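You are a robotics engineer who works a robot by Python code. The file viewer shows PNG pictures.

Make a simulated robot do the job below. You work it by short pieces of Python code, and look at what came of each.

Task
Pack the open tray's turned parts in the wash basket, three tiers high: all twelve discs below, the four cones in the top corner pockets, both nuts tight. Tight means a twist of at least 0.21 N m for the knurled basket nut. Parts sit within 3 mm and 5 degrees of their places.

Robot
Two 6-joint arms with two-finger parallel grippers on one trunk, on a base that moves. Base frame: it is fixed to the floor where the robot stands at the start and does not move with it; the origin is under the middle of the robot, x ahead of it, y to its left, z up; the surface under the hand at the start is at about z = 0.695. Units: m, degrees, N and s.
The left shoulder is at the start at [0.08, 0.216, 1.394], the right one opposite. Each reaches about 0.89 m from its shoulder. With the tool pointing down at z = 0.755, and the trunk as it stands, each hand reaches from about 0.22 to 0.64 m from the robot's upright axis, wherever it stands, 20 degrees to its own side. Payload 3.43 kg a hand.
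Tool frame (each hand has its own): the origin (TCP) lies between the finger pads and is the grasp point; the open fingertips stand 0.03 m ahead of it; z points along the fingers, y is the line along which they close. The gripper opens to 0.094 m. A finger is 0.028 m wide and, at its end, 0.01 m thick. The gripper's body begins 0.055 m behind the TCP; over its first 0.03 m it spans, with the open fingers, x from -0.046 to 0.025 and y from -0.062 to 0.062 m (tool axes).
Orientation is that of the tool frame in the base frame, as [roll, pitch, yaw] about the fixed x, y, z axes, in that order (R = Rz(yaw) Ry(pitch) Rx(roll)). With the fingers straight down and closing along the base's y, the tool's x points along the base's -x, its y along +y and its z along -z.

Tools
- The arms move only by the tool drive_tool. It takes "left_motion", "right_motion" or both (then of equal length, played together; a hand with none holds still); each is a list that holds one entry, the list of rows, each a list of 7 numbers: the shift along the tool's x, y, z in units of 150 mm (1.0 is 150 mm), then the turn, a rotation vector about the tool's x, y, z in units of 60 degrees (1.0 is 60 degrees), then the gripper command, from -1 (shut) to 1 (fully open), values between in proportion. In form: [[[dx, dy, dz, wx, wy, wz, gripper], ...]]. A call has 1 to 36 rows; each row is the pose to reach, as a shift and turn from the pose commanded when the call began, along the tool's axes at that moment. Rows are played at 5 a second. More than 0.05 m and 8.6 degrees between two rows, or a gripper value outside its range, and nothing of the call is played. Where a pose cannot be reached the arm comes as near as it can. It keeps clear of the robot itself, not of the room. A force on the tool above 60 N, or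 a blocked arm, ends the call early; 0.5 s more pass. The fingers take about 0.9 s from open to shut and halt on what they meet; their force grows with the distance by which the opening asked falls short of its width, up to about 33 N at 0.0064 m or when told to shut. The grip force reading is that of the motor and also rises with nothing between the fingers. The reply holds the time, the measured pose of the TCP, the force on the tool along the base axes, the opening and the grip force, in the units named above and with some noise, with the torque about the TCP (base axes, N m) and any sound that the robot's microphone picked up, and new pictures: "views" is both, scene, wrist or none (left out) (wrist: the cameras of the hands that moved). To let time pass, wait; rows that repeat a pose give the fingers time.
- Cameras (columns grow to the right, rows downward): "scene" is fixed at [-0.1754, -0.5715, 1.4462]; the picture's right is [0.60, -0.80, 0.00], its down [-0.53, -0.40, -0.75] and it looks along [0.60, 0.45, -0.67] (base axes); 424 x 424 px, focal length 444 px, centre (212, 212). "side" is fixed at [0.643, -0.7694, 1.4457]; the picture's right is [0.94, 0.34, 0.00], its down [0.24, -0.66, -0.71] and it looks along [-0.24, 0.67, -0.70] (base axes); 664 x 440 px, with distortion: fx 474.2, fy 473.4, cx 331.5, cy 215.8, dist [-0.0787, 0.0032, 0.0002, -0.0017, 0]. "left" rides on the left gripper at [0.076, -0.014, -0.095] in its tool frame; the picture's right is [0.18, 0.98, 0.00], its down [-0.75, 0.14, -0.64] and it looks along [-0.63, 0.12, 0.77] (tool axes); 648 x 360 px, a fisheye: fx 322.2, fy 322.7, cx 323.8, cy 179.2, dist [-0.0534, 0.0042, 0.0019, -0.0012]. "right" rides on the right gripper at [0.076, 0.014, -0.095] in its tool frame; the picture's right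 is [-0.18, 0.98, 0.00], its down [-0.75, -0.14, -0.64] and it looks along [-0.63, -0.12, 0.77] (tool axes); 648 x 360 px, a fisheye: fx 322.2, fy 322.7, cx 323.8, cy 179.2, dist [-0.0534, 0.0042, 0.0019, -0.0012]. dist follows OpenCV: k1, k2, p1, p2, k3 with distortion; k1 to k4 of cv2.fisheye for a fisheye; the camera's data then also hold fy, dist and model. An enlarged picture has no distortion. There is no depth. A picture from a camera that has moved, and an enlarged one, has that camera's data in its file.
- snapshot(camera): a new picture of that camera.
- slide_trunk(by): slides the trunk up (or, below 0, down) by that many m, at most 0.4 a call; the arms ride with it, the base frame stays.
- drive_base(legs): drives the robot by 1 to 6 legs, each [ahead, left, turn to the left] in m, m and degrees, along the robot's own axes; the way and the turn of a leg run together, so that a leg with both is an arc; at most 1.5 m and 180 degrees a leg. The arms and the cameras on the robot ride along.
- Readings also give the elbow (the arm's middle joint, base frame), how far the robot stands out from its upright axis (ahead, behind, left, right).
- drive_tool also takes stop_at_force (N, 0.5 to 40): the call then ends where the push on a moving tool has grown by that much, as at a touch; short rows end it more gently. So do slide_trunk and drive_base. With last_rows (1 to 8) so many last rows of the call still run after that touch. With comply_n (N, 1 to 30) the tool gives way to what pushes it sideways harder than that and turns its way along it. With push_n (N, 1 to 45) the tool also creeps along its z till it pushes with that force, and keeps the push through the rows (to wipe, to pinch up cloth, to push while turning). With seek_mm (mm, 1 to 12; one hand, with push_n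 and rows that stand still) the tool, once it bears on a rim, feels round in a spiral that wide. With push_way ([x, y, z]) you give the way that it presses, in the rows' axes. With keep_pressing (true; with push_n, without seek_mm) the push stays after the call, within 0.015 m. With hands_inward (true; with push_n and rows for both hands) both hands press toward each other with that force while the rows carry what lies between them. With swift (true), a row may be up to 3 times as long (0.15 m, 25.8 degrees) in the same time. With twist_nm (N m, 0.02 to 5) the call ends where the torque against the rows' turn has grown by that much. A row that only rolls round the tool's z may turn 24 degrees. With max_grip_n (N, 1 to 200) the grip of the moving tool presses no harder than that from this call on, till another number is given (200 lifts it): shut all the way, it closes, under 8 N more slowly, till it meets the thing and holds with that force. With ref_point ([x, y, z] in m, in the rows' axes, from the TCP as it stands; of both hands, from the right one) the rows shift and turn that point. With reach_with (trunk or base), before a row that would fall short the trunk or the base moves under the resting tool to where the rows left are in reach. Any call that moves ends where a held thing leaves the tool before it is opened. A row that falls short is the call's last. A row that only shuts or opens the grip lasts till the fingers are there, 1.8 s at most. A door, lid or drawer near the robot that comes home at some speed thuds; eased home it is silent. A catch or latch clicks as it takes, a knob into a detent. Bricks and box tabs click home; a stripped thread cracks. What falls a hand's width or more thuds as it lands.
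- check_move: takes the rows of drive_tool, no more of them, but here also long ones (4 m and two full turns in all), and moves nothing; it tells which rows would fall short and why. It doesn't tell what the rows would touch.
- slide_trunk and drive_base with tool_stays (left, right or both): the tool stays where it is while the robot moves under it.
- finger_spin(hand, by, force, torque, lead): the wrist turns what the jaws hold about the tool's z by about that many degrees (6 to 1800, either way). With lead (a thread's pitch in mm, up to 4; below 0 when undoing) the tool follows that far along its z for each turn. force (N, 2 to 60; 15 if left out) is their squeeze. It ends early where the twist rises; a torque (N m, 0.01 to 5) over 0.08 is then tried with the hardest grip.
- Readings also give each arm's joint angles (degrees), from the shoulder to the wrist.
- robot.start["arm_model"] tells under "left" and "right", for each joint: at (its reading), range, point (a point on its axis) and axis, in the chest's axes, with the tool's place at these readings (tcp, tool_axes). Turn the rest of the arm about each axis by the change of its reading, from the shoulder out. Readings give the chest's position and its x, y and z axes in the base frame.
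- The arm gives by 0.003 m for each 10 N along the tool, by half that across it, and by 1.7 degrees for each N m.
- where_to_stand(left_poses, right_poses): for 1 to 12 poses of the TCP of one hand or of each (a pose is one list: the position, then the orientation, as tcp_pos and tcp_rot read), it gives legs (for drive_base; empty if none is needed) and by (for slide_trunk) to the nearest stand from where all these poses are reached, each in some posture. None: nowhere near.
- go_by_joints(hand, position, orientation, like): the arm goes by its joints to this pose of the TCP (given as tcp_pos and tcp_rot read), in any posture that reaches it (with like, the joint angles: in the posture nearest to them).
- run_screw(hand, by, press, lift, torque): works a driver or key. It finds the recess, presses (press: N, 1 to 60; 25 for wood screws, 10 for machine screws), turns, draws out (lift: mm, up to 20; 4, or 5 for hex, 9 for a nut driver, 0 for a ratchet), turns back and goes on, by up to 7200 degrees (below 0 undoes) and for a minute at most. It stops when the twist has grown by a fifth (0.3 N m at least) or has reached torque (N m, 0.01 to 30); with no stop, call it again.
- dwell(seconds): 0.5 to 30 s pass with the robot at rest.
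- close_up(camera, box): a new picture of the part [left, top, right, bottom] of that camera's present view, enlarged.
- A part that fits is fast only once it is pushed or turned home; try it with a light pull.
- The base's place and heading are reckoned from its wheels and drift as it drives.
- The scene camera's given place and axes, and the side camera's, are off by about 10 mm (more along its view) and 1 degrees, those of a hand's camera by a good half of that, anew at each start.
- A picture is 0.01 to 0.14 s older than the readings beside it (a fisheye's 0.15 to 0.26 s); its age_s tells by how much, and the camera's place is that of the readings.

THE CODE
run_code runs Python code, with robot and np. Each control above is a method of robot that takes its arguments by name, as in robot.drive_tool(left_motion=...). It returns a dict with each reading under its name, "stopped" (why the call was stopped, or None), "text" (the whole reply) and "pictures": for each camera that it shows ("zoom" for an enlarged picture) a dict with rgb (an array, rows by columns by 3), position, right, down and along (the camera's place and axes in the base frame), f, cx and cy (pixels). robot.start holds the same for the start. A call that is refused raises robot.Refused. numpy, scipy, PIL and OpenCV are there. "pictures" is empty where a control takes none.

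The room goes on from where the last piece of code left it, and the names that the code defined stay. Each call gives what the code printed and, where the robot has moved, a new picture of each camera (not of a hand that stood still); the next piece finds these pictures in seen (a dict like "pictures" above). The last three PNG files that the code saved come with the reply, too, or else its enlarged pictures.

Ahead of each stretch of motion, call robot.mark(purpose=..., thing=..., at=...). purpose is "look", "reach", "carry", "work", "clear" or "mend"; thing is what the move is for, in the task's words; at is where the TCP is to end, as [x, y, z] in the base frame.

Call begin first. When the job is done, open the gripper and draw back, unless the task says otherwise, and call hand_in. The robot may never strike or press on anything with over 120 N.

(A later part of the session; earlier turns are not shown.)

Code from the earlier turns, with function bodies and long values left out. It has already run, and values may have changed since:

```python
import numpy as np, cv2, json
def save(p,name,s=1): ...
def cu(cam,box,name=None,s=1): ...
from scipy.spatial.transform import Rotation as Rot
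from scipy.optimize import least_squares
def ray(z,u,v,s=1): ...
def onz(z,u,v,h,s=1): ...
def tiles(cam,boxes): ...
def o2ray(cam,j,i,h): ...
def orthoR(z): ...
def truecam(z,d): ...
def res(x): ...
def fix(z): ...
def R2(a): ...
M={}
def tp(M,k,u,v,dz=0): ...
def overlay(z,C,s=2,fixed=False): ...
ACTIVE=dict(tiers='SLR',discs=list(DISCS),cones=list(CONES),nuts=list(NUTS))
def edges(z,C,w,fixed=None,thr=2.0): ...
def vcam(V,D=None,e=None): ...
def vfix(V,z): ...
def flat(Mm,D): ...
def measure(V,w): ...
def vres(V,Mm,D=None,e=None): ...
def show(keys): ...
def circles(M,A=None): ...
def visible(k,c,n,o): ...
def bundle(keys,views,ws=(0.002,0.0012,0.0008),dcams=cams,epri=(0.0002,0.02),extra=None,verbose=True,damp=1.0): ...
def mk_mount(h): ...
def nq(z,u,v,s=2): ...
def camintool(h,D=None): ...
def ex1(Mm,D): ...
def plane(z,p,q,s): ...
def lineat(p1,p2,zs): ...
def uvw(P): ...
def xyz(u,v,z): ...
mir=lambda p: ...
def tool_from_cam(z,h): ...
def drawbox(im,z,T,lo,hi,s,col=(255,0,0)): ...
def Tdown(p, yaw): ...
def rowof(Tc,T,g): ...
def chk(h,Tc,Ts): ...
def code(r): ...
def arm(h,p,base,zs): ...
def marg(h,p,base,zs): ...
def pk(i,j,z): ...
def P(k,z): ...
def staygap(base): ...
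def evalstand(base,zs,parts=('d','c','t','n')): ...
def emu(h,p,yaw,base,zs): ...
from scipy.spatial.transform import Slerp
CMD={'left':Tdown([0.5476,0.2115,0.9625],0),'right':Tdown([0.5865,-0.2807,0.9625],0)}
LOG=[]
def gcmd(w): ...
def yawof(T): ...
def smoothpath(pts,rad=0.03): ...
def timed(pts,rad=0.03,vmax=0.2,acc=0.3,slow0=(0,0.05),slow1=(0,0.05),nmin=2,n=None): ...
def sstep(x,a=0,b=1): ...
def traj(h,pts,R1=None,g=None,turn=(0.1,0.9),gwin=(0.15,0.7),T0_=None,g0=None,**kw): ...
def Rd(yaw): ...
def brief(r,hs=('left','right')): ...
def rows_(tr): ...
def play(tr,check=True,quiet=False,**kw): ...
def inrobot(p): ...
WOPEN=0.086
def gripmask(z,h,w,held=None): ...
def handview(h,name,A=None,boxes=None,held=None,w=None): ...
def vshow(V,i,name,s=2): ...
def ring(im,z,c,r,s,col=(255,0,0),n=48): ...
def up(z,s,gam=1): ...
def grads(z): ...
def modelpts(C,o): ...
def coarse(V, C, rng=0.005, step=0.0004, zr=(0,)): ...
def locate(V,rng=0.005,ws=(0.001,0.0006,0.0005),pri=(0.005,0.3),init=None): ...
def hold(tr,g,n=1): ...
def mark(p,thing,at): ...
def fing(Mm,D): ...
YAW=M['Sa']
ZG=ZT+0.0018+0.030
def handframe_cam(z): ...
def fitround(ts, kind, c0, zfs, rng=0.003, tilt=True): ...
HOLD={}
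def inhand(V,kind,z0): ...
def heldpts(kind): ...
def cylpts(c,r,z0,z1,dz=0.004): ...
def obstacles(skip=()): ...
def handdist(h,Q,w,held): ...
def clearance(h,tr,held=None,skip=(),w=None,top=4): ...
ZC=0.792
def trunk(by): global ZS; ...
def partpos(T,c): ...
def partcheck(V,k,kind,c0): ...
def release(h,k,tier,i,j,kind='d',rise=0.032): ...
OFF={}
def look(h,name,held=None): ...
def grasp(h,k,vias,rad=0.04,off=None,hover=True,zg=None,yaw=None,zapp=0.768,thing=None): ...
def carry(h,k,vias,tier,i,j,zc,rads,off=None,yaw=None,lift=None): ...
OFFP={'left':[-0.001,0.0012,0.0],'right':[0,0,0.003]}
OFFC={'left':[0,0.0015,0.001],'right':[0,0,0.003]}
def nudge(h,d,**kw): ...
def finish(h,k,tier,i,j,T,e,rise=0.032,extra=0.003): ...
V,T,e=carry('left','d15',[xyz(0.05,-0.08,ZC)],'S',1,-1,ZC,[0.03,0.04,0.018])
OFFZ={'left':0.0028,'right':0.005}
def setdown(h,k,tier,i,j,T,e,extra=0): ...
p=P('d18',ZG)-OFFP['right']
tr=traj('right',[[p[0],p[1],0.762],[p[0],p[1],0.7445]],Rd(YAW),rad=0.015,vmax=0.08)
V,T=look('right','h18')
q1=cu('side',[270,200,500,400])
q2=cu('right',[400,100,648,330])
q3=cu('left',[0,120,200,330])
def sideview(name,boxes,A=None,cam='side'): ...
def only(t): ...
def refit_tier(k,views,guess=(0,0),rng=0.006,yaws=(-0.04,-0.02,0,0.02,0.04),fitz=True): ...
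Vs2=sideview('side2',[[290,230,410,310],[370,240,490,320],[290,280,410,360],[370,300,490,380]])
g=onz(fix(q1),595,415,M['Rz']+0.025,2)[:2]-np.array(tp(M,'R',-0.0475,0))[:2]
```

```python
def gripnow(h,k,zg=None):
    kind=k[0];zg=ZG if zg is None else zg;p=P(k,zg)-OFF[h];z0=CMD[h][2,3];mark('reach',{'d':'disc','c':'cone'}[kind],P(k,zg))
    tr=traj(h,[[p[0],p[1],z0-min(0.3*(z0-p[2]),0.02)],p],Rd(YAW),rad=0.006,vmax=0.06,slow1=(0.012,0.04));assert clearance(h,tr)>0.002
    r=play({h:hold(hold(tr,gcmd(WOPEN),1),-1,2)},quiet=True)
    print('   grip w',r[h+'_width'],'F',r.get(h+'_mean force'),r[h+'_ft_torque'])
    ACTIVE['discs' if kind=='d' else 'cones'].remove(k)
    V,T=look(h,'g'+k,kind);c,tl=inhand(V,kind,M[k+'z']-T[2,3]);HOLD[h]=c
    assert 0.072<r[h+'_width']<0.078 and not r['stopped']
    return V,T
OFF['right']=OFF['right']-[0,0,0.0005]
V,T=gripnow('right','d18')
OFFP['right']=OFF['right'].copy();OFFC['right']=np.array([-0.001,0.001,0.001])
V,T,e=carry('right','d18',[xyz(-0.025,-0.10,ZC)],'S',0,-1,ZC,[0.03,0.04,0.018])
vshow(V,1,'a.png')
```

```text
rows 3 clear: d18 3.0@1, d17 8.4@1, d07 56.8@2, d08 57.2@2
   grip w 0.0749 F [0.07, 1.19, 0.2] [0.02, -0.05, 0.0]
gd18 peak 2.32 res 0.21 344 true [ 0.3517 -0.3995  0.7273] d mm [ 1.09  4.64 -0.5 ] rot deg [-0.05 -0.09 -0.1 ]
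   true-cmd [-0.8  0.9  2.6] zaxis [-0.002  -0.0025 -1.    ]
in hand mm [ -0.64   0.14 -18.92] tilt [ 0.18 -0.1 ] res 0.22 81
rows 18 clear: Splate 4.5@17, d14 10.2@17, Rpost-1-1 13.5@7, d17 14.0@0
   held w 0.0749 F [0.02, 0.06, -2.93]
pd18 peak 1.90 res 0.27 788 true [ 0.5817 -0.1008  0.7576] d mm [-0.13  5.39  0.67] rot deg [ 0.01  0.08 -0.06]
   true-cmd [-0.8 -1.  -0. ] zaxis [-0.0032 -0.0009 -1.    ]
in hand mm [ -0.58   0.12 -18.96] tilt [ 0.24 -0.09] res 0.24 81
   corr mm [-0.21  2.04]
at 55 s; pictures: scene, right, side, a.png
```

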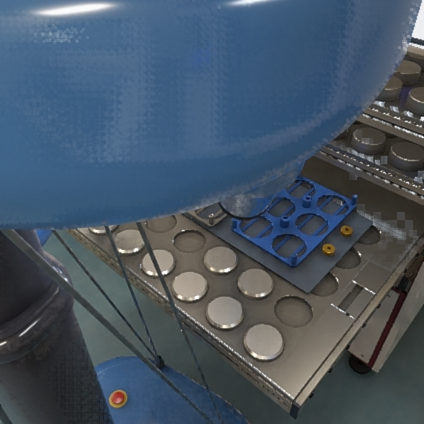

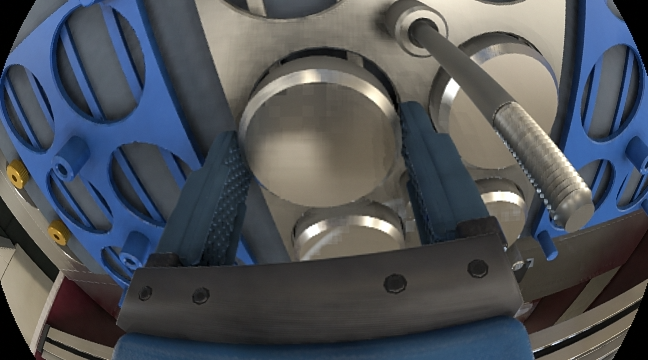

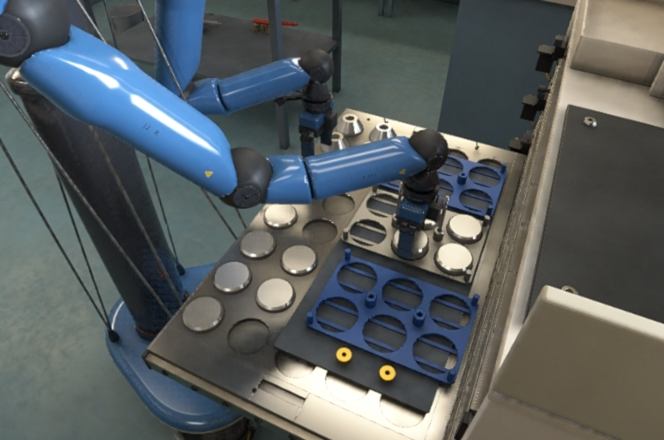

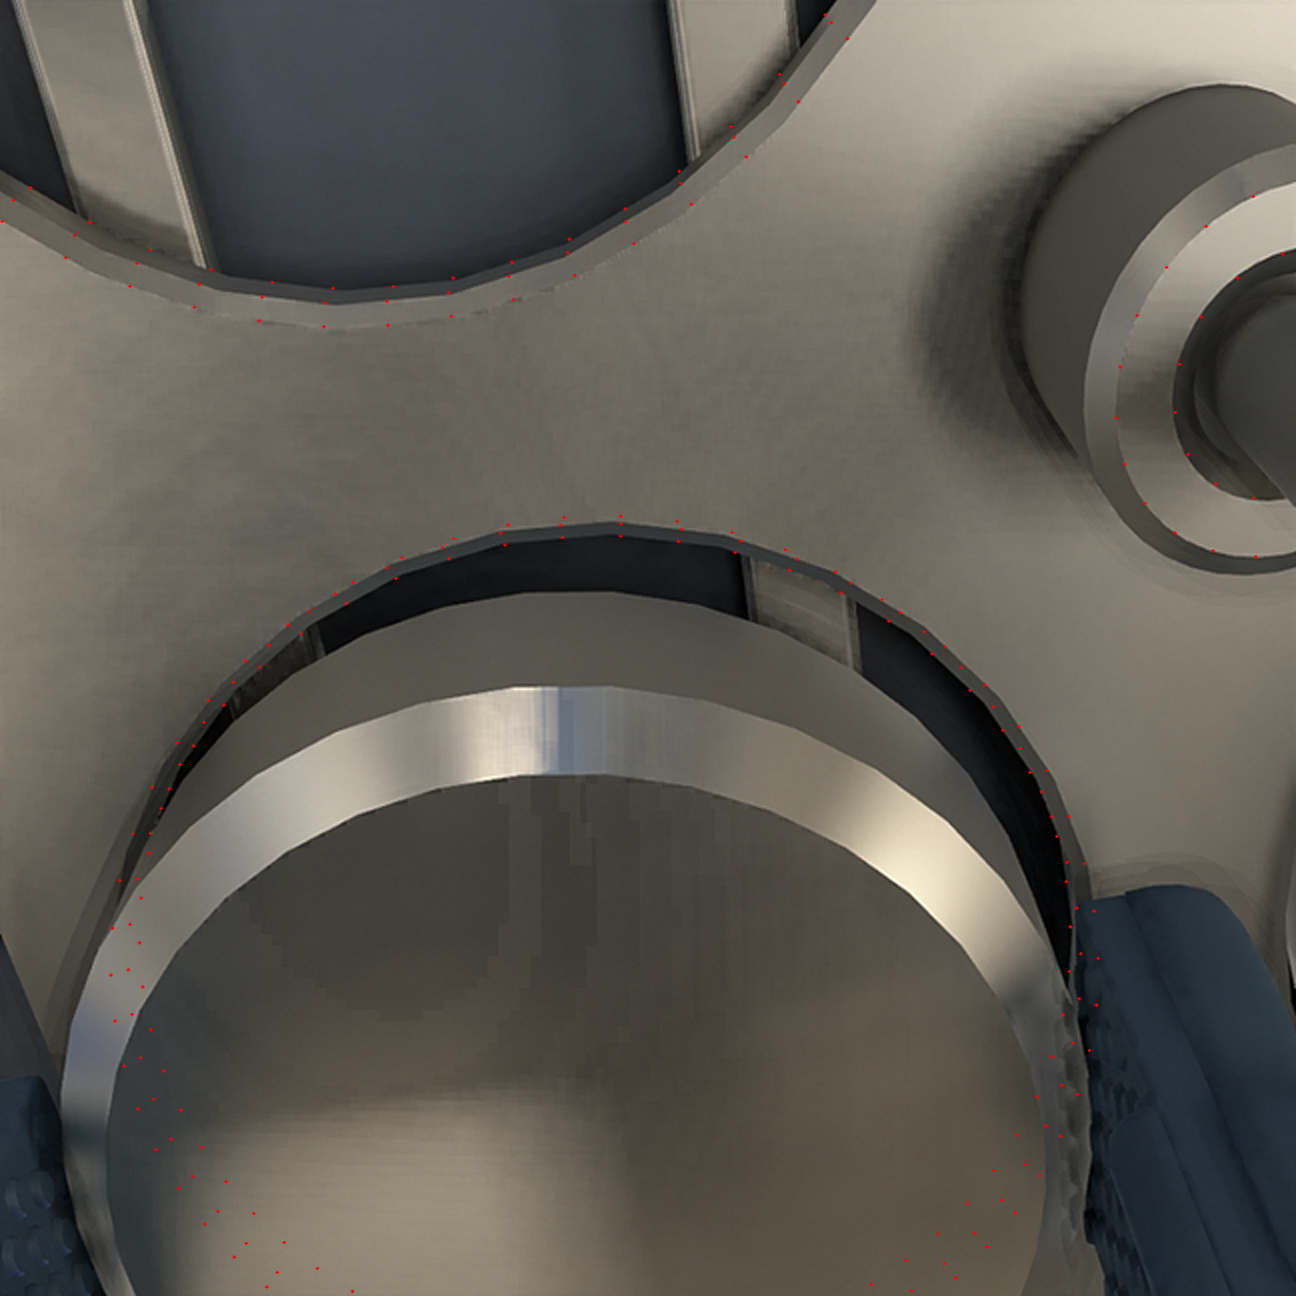

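```python
OFFZ['right']=0.0035
V=finish('right','d18','S',0,-1,T,e)
OFFC['right']=np.array([-0.0008,-0.0003,0.0005])
V,T=grasp('right','d17',[xyz(-0.03,-0.095,0.783)],rad=0.03,hover=False)
V,T,e=carry('right','d17',[xyz(-0.115,-0.07,ZC)],'S',-1,-1,ZC,[0.03,0.03,0.018])
vshow(V,1,'a.png')
```

```text
sd18 peak 1.63 res 0.28 686 true [ 0.5817 -0.0988  0.7471] d mm [ 0.15  4.27 -0.15] rot deg [-0.04  0.05 -0.17]
   true-cmd [-0.5 -1.   3.4] zaxis [-0.0023 -0.0019 -1.    ]
in hand mm [ -0.59   0.12 -18.94] tilt [ 0.18 -0.08] res 0.24 82
   set: off mm [ 0.27 -0.02 -0.03] F [0.52, 0.32, 2.04] [-0.02, 0.05, 0.03]
rd18 peak 1.70 res 0.25 834 true [ 0.582  -0.0977  0.7765] d mm [-0.54  3.84  0.13] rot deg [ 0.05  0.03 -0.09]
SEAT d18: off mm [ 0.15 -0.13 -0.08] tilt [-0.05 -0.06] res 0.16 67 | true-cmd [-0.3  0.1  0.9] F [0.5, -0.1, -0.3]
rows 14 clear: d17 4.2@12, Rpost-11 7.3@6, d16 7.3@12, rod-1 15.8@1
   grip w 0.0752 F [0.33, 2.42, 0.0] [0.08, 0.03, 0.04]
gd17 peak 2.13 res 0.26 346 true [ 0.3633 -0.3023  0.7266] d mm [0.43 4.57 0.01] rot deg [ 0.04 -0.02  0.09]
   true-cmd [ 0.9 -0.7  2.4] zaxis [ 0.0022  0.0027 -1.    ]
in hand mm [ -1.69   0.16 -18.11] tilt [ 0.05 -0.1 ] res 0.22 80
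rows 15 clear: Splate 4.6@14, Spost-1-1 5.1@12, d16 12.8@0, Rpost-11 14.0@10
   held w 0.0752 F [-0.04, 0.22, -3.31]
pd17 peak 1.66 res 0.25 684 true [ 0.4893 -0.0893  0.7575] d mm [ 0.38  5.14 -0.04] rot deg [ 0.05  0.05 -0.04]
   true-cmd [ 0.4 -0.3  0.3] zaxis [ 0.0024 -0.0005 -1.    ]
in hand mm [ -1.66   0.13 -18.14] tilt [ 0.08 -0.07] res 0.19 80
   corr mm [-1.29  0.02]
at 67 s; pictures: scene, right, side, a.png
```

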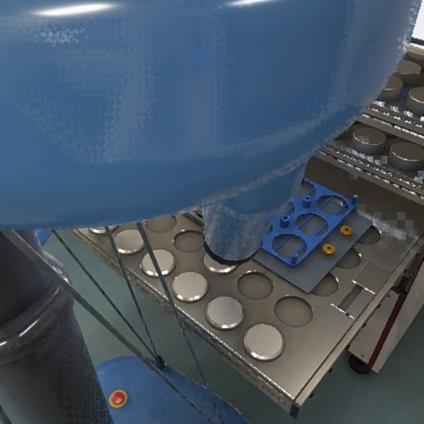

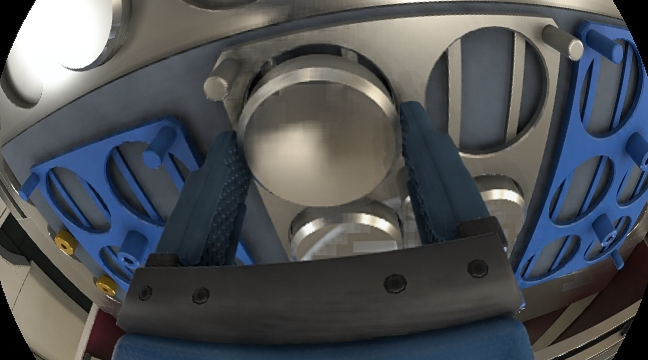

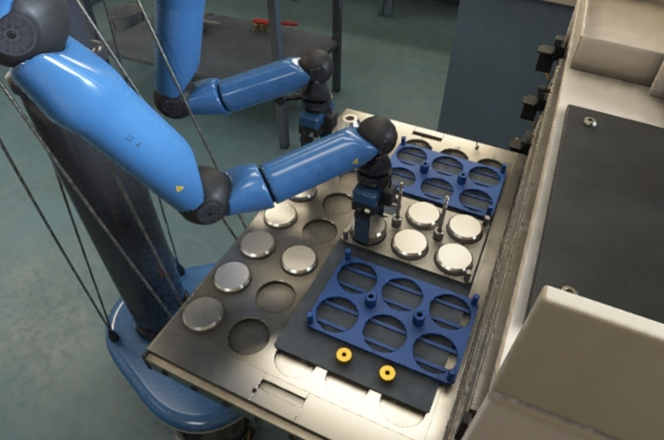

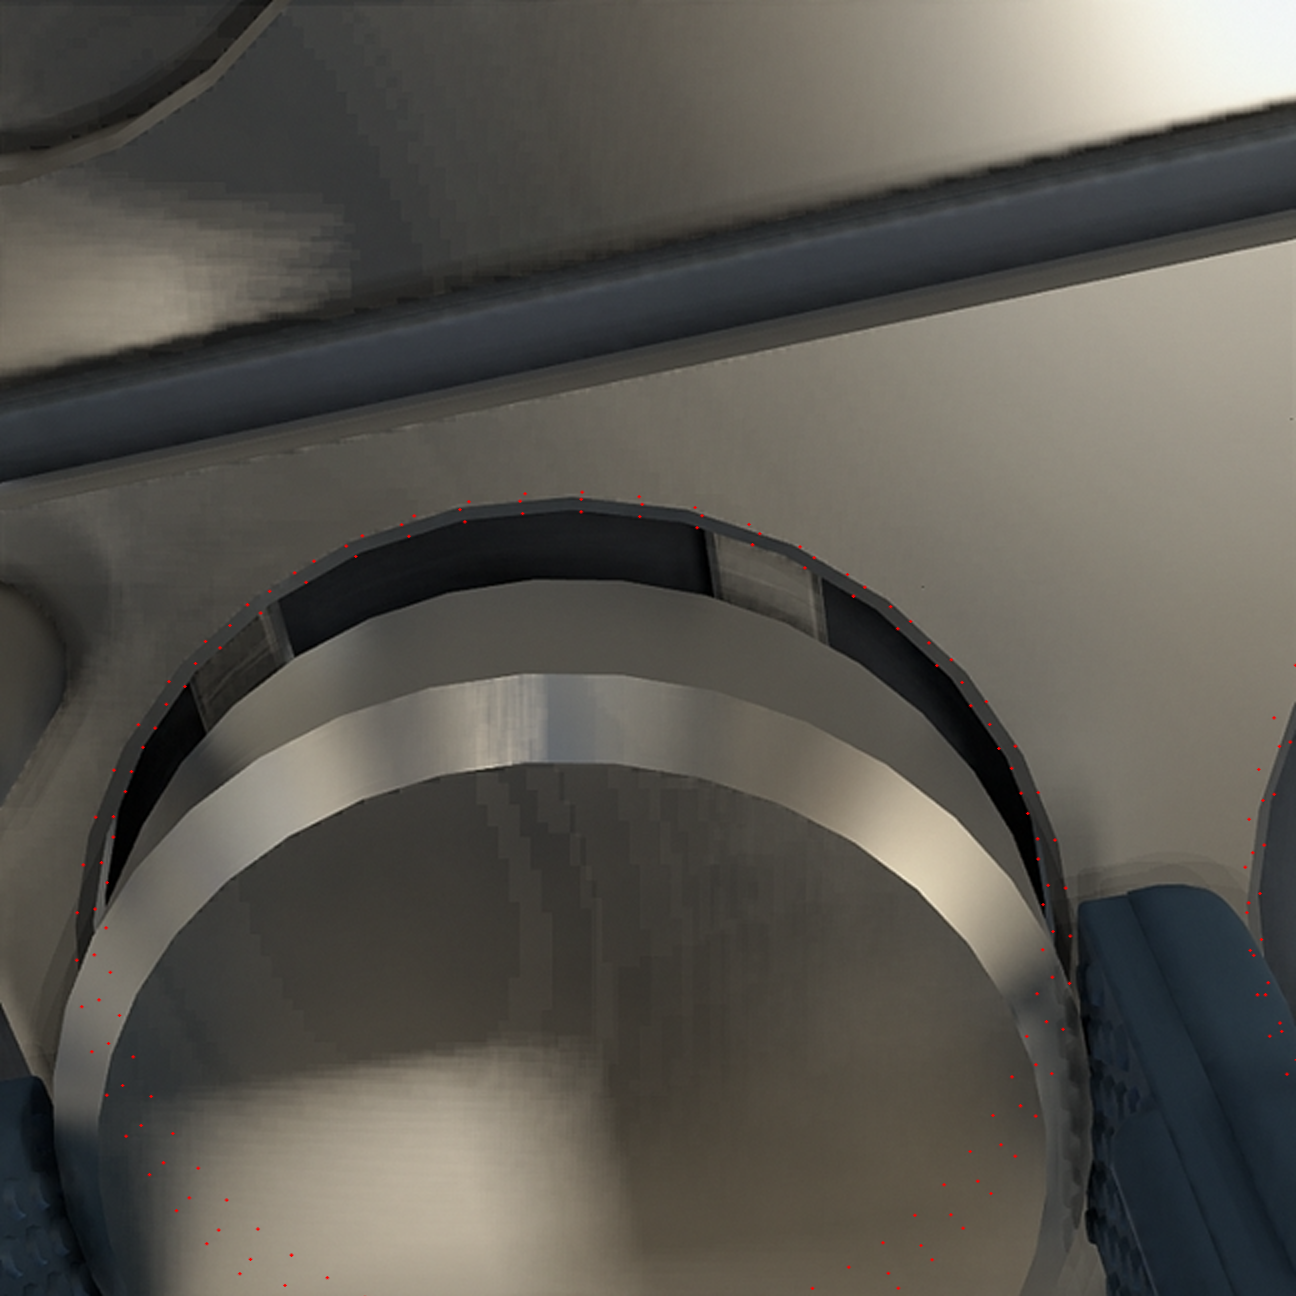

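```python
V=finish('right','d17','S',-1,-1,T,e)
OFFP['right']=np.array([0.0,0.0,0.0024]);OFFC['right']=np.array([0.0,-0.0005,0.0003])
V,T=grasp('right','d16',[xyz(-0.125,-0.085,0.782)],rad=0.03,hover=False)
V,T,e=carry('right','d16',[xyz(-0.125,0.03,ZC)],'S',-1,1,ZC,[0.03,0.03,0.015])
vshow(V,1,'a.png')
```

```text
sd17 peak 1.51 res 0.23 538 true [ 0.4884 -0.0903  0.7463] d mm [ 0.15  4.76 -0.67] rot deg [-0.03  0.07 -0.11]
   true-cmd [ 0.8 -1.3  3.5] zaxis [ 0.0014 -0.0001 -1.    ]
in hand mm [ -1.64   0.14 -18.17] tilt [0.08 0.1 ] res 0.20 81
   set: off mm [ 0.35 -0.96 -0.01] F [-0.27, 1.15, 0.72] [0.0, -0.02, 0.01]
rd17 peak 1.61 res 0.23 729 true [ 0.4875 -0.0893  0.7754] d mm [0.8  5.15 0.57] rot deg [ 0.06  0.05 -0.04]
SEAT d17: off mm [ 0.41 -1.17 -0.  ] tilt [-0.04 -0.01] res 0.18 65 | true-cmd [-0.1 -0.3  0.6] F [-0.1, -1.0, -0.7]
rows 10 clear: d16 5.0@8, Spost-1-1 9.9@3, Rpost-11 11.6@2, d17 18.2@0
   grip w 0.0746 F [-0.1, 0.1, 0.48] [0.01, -0.02, 0.0]
gd16 peak 2.03 res 0.24 231 true [ 0.372  -0.204   0.7255] d mm [ 0.35  4.56 -0.4 ] rot deg [-0.01  0.08 -0.13]
   true-cmd [ 0.6 -0.8  1.1] zaxis [ 0.0017 -0.0006 -1.    ]
in hand mm [ -0.45   0.14 -17.17] tilt [-0.02  0.11] res 0.22 84
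rows 15 clear: Splate 5.4@14, Spost-11 7.4@12, d17 10.7@14, Spost-1-1 15.2@7
   held w 0.0748 F [0.01, 0.62, -3.35]
pd16 peak 1.71 res 0.27 546 true [0.496  0.0058 0.7582] d mm [1.28 4.83 1.02] rot deg [-0.01  0.08 -0.05]
   true-cmd [-0.5  0.1  1.7] zaxis [ 0.0003 -0.0001 -1.    ]
in hand mm [ -0.43   0.14 -17.19] tilt [0.01 0.11] res 0.21 84
   corr mm [ 0.46 -0.56]
at 77 s; pictures: scene, right, side, a.png
```

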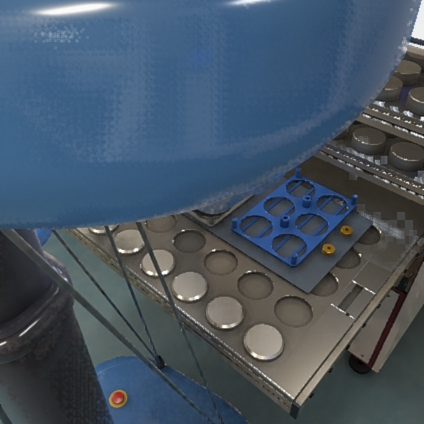

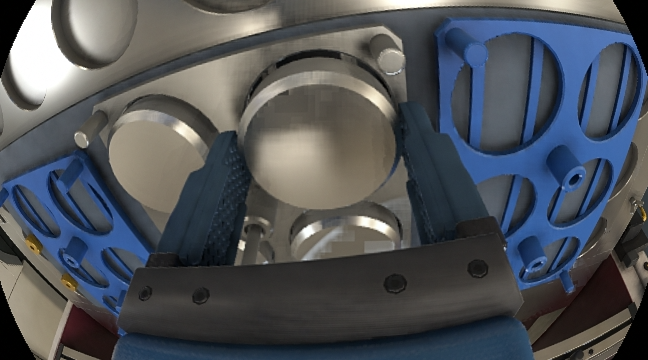

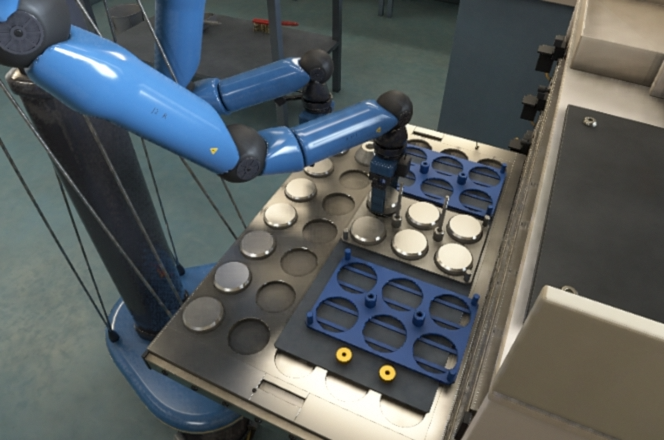

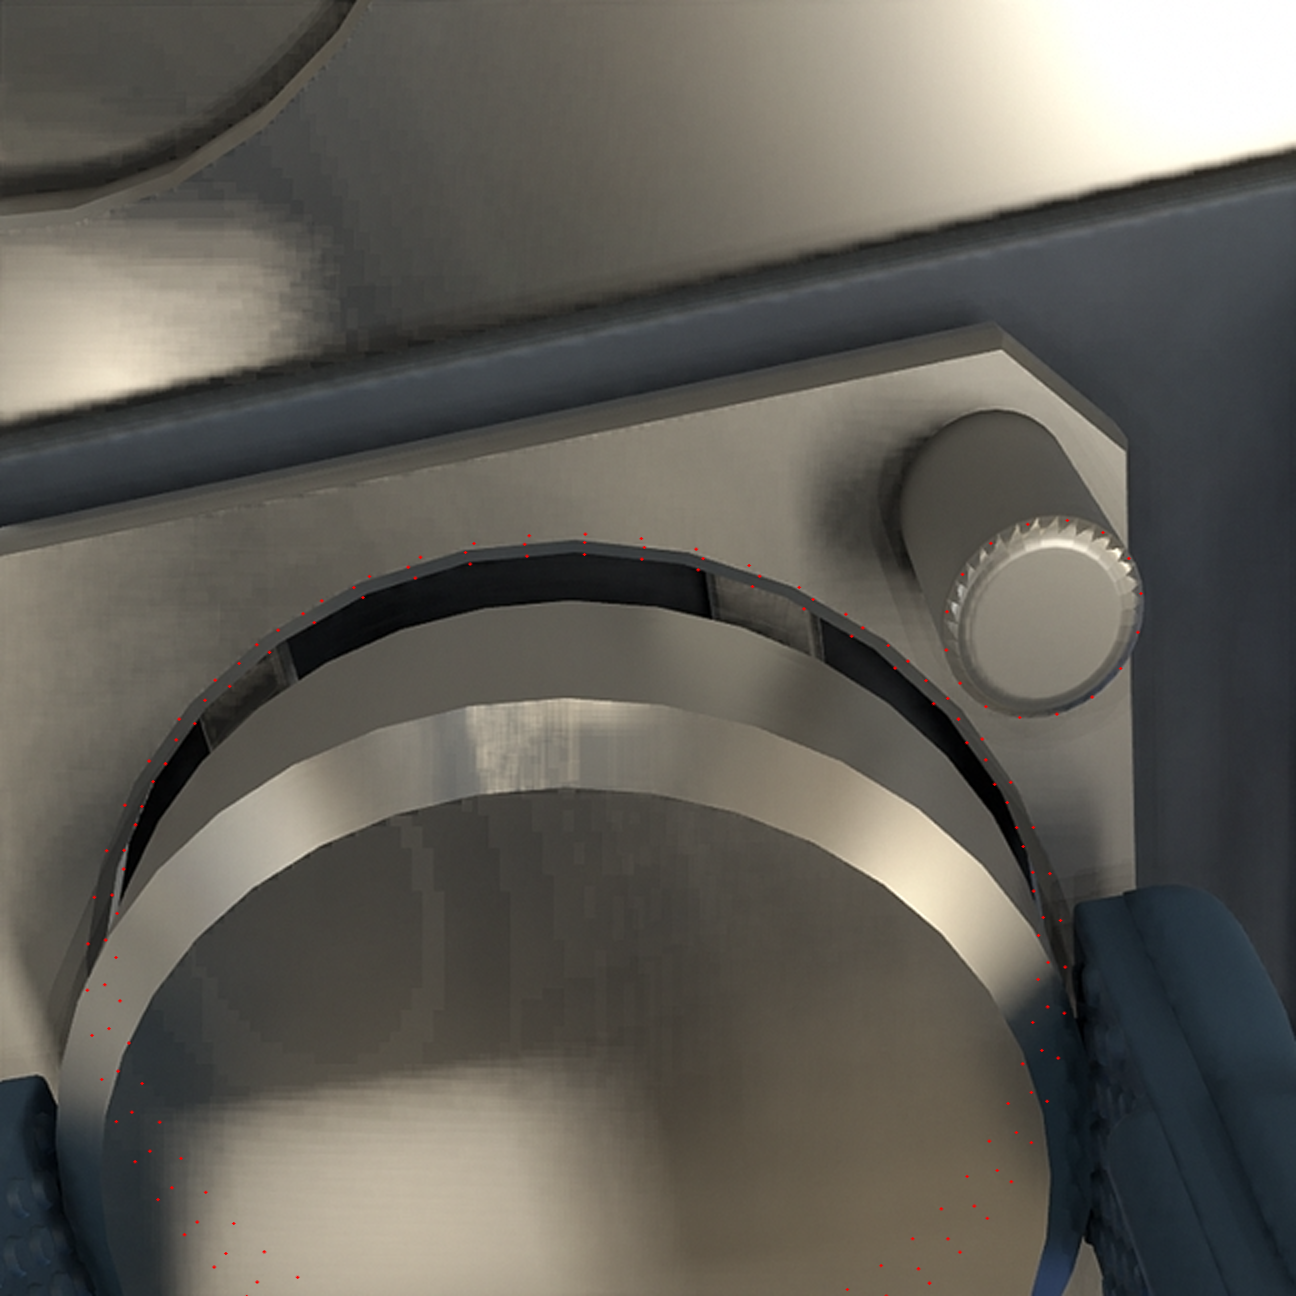

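```python
V=finish('right','d16','S',-1,1,T,e)
Vs2=sideview('side3',[[290,230,410,310],[370,240,490,320],[290,280,410,360],[370,300,490,380]])
refit_tier('R',[Vs2])
q1=cu('side',[440,220,540,340]);q1['cam']='side';save(up(q1,2,0.7),'a.png')
q2=cu('right',[0,150,180,360]);q2['cam']='right';save(up(q2,2,0.6),'b.png')
```

```text
sd16 peak 1.55 res 0.27 468 true [0.4971 0.0039 0.7453] d mm [1.02 4.79 0.12] rot deg [ 0.01  0.07 -0.08]
   true-cmd [ 0.2 -1.3  3.4] zaxis [ 0.0011  0.0008 -1.    ]
in hand mm [ -0.42   0.13 -17.21] tilt [-0.02  0.1 ] res 0.21 83
   set: off mm [ 0.68 -1.39 -0.09] F [0.95, -1.25, 2.37] [-0.06, 0.02, -0.02]
rd16 peak 1.74 res 0.26 647 true [0.4969 0.0037 0.7757] d mm [ 0.83  5.31 -0.34] rot deg [0.01 0.02 0.02]
SEAT d16: off mm [ 0.6  -1.31 -0.13] tilt [0.01 0.08] res 0.19 65 | true-cmd [-0.  -1.5  1.8] F [0.7, -0.3, 0.5]
tier R peak 1.76 res 0.21 762 [ 0.5907 -0.2714  0.7124] yaw -5.80
at 81 s; pictures: scene, right, side, a.png, b.png
```

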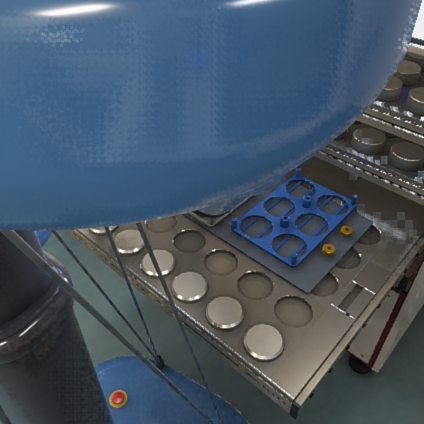

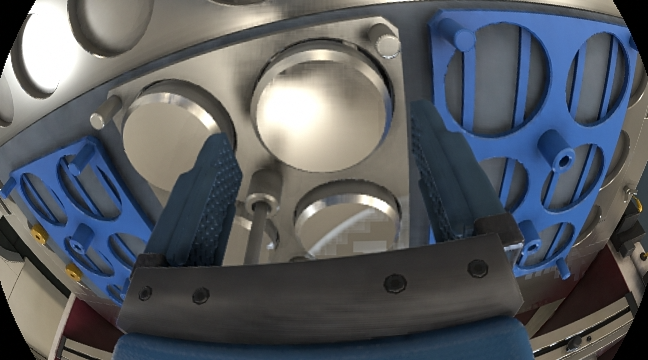

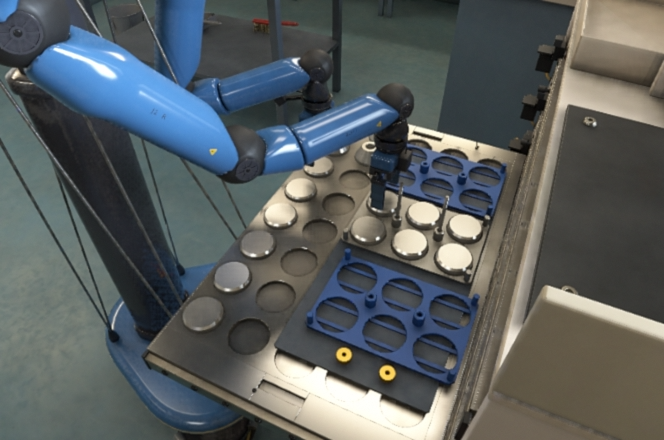

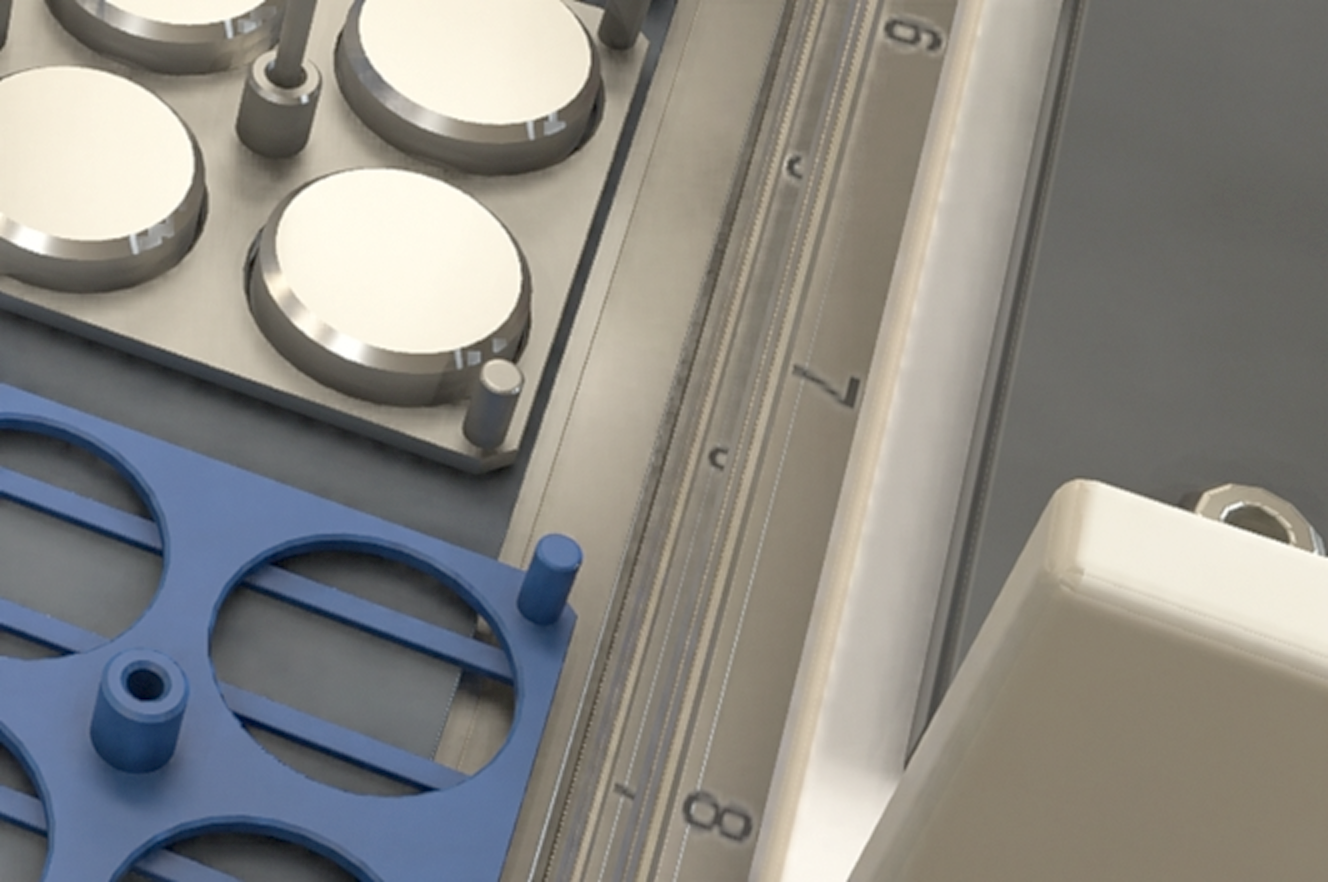

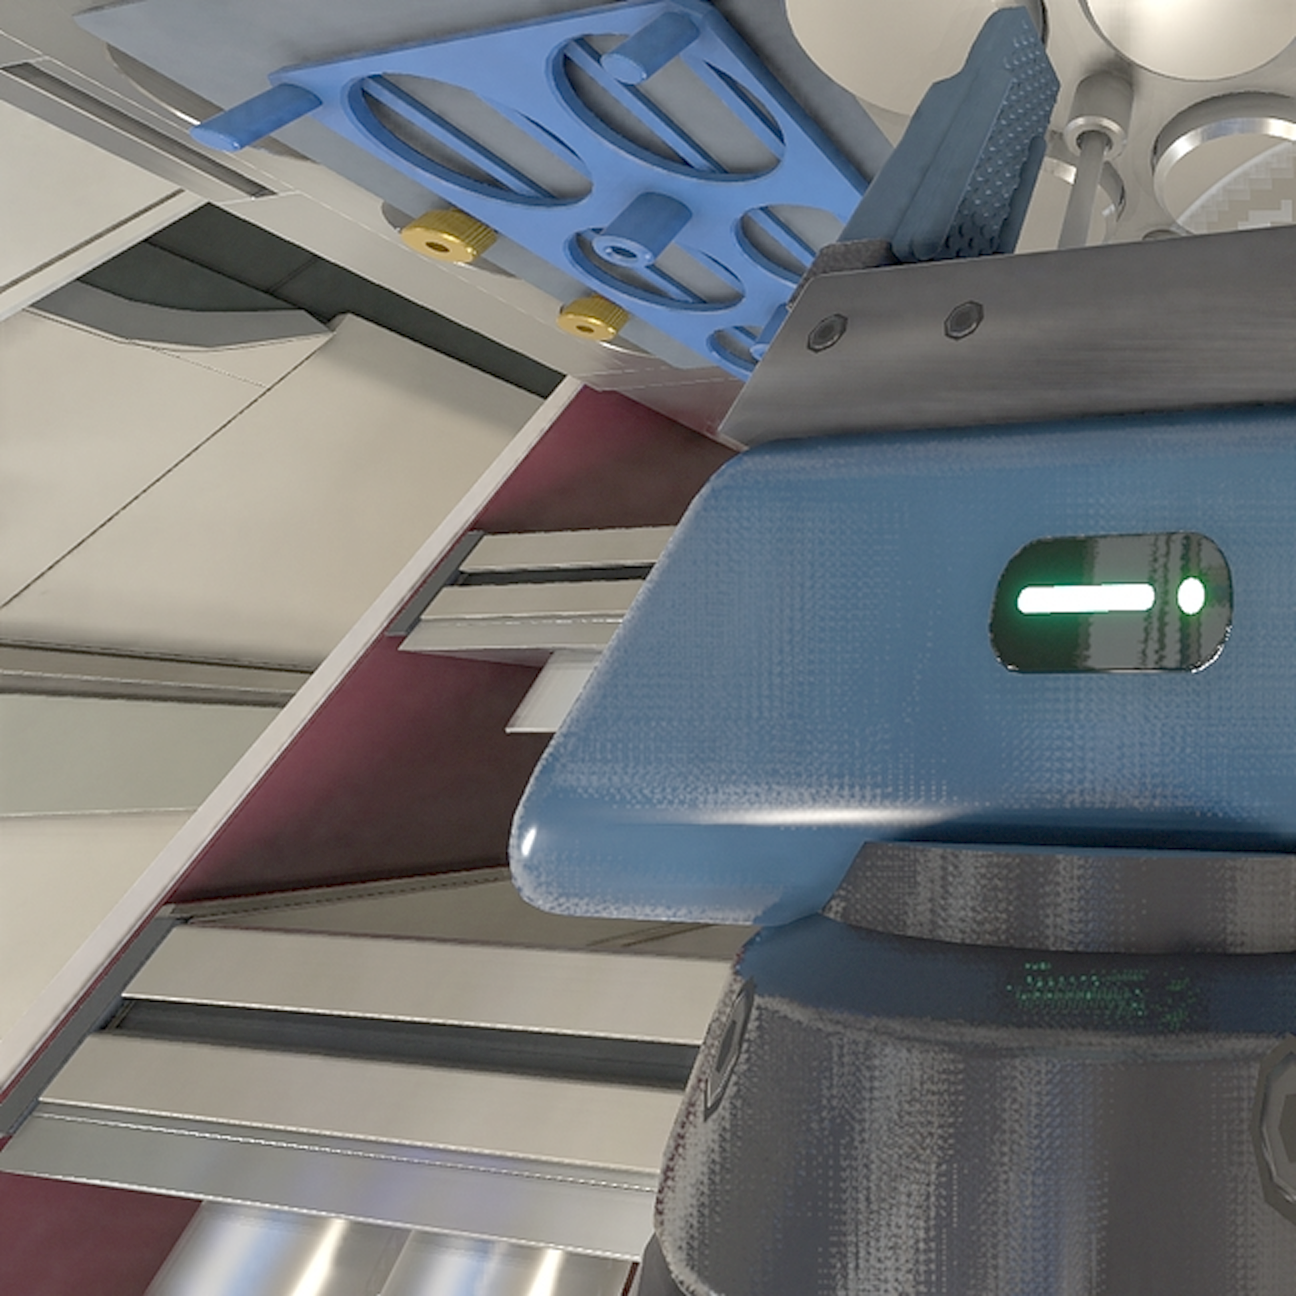

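```python
def uz(z,u,v,s):
    o,d=ray(z,u,v,s);return uvw(o),uvw(o+d)-uvw(o)
o1,d1=uz(fix(q1),712,262,2);zq=vfix(V,q2)
for pt in ((660,528),(660,650),(600,948)):
    o2,d2=uz(zq,*pt,2);t=np.linalg.solve(np.c_[d1[[0,2]],-d2[[0,2]]],(o2-o1)[[0,2]]);print(o1+t[0]*d1)
WH=0.040
hub=np.array(tp(M,'R',-M['px']/2,0));YR=M['Ra']+np.pi/2
mark('reach','tier',[hub[0],hub[1],M['Rz']+0.041])
p=np.array([hub[0],hub[1],0.774])-OFFP['right']
tr=traj('right',[xyz(-0.125,0.035,0.786),xyz(-0.115,-0.12,0.79),[p[0],p[1],0.79],p],Rd(YR),gcmd(WH),rad=[0.025,0.06,0.02],turn=(0.3,0.97),gwin=(0.25,1),vmax=0.11,slow1=(0.01,0.04))
assert clearance('right',tr)>0.004
r=play({'right':hold(tr,gcmd(WH),2)})
V,T=look('right','hR');vshow(V,1,'a.png');vshow(V,3,'b.png');vshow(V,2,'c.png')
```

```text
[ 0.1723 -0.0655  0.7851]
[ 0.1693 -0.1168  0.838 ]
[ 0.1646 -0.1967  0.9205]
rows 18 clear: Rhub-1 10.0@17, Spost-11 12.7@1, d17 18.1@0, d16 18.7@0
Traceback (most recent call last):
  File "code45", line 13, in <module>
    r=play({'right':hold(tr,gcmd(WH),2)})
  File "code19", line 53, in play
    r=robot.drive_tool(**a,**kw);LAST['r']=r;LOG.append(r)
Refused: row 9 steps farther than a row can; nothing moved
at 81 s; pictures: scene, side
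```

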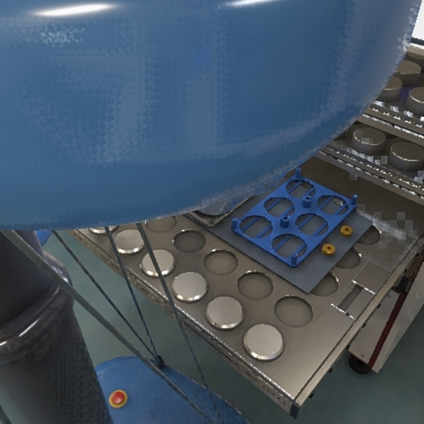

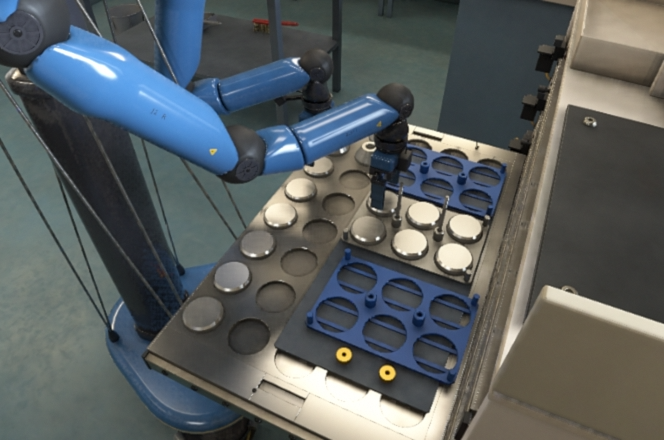

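```python
_obst=obstacles
def obstacles(skip=()):
    O=_obst(skip);O['cabinet']=np.array([xyz(0.170,v,z) for v in np.arange(-0.45,0.45,0.008) for z in np.arange(0.783,1.1,0.012)]);return O
def returned(tr,h,R1,first=0,last=0):
    # even turn over the rows, eased at both ends
    n=len(tr);w=np.zeros(n);w[first:n-last]=1;w[first]=0.4;w[first+1]=0.8;w[n-last-1]=0.4;w[n-last-2]=0.8;f=np.cumsum(w)/w.sum()
    sl=Slerp([0,1],Rot.from_matrix([CMD[h][:3,:3],R1]));out=[]
    for (T,g),x in zip(tr,f): T=T.copy();T[:3,:3]=sl(min(x,1.0)).as_matrix();out.append((T,g))
    a=np.degrees(Rot.from_matrix(CMD[h][:3,:3].T@R1).magnitude())/w.sum();assert a<8.5,a
    return out
mark('reach','tier',[hub[0],hub[1],M['Rz']+0.041])
tr=traj('right',[xyz(-0.125,0.035,0.786),xyz(-0.115,-0.12,0.79),[p[0],p[1],0.79],p],None,gcmd(WH),rad=[0.025,0.06,0.02],gwin=(0.25,1),vmax=0.11,slow1=(0.01,0.04))
tr=returned(tr,'right',Rd(YR),4,1)
assert clearance('right',tr)>0.004
r=play({'right':hold(tr,gcmd(WH),2)})
V,T=look('right','hR');vshow(V,1,'a.png');vshow(V,3,'b.png');vshow(V,2,'c.png')
```

```text
rows 18 clear: Rhub-1 10.0@17, Spost-11 12.7@1, d17 18.1@0, d16 18.7@0
t=85.3 stopped=None
 right: pos [0.5428, -0.2709, 0.7736] rot [179.7, -0.3, -95.9] F [0.1, 0.1, 0.0] Tq [-0.01, 0.01, 0.01] w 0.0399 gf 0.1 j [-15.4, 12.7, 0.0, 95.0, -0.1, -107.9, -64.2] | meas-cmd [-0.6 -4.3  2. ]
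 left_mean force: [0.03, -0.06, 0.4]
 right_mean force: [0.37, 0.11, -0.46]
 right joints allow a turn about the tool's z of: [230.0, -100.0]
hR peak 1.85 res 0.29 799 true [ 0.543  -0.2659  0.7724] d mm [1.14 5.12 0.06] rot deg [ 0.02  0.03 -0.12]
   true-cmd [-0.5  0.7  0.8] zaxis [-0.0056 -0.0013 -1.    ]
at 85 s; pictures: scene, right, side, a.png, b.png, c.png
```

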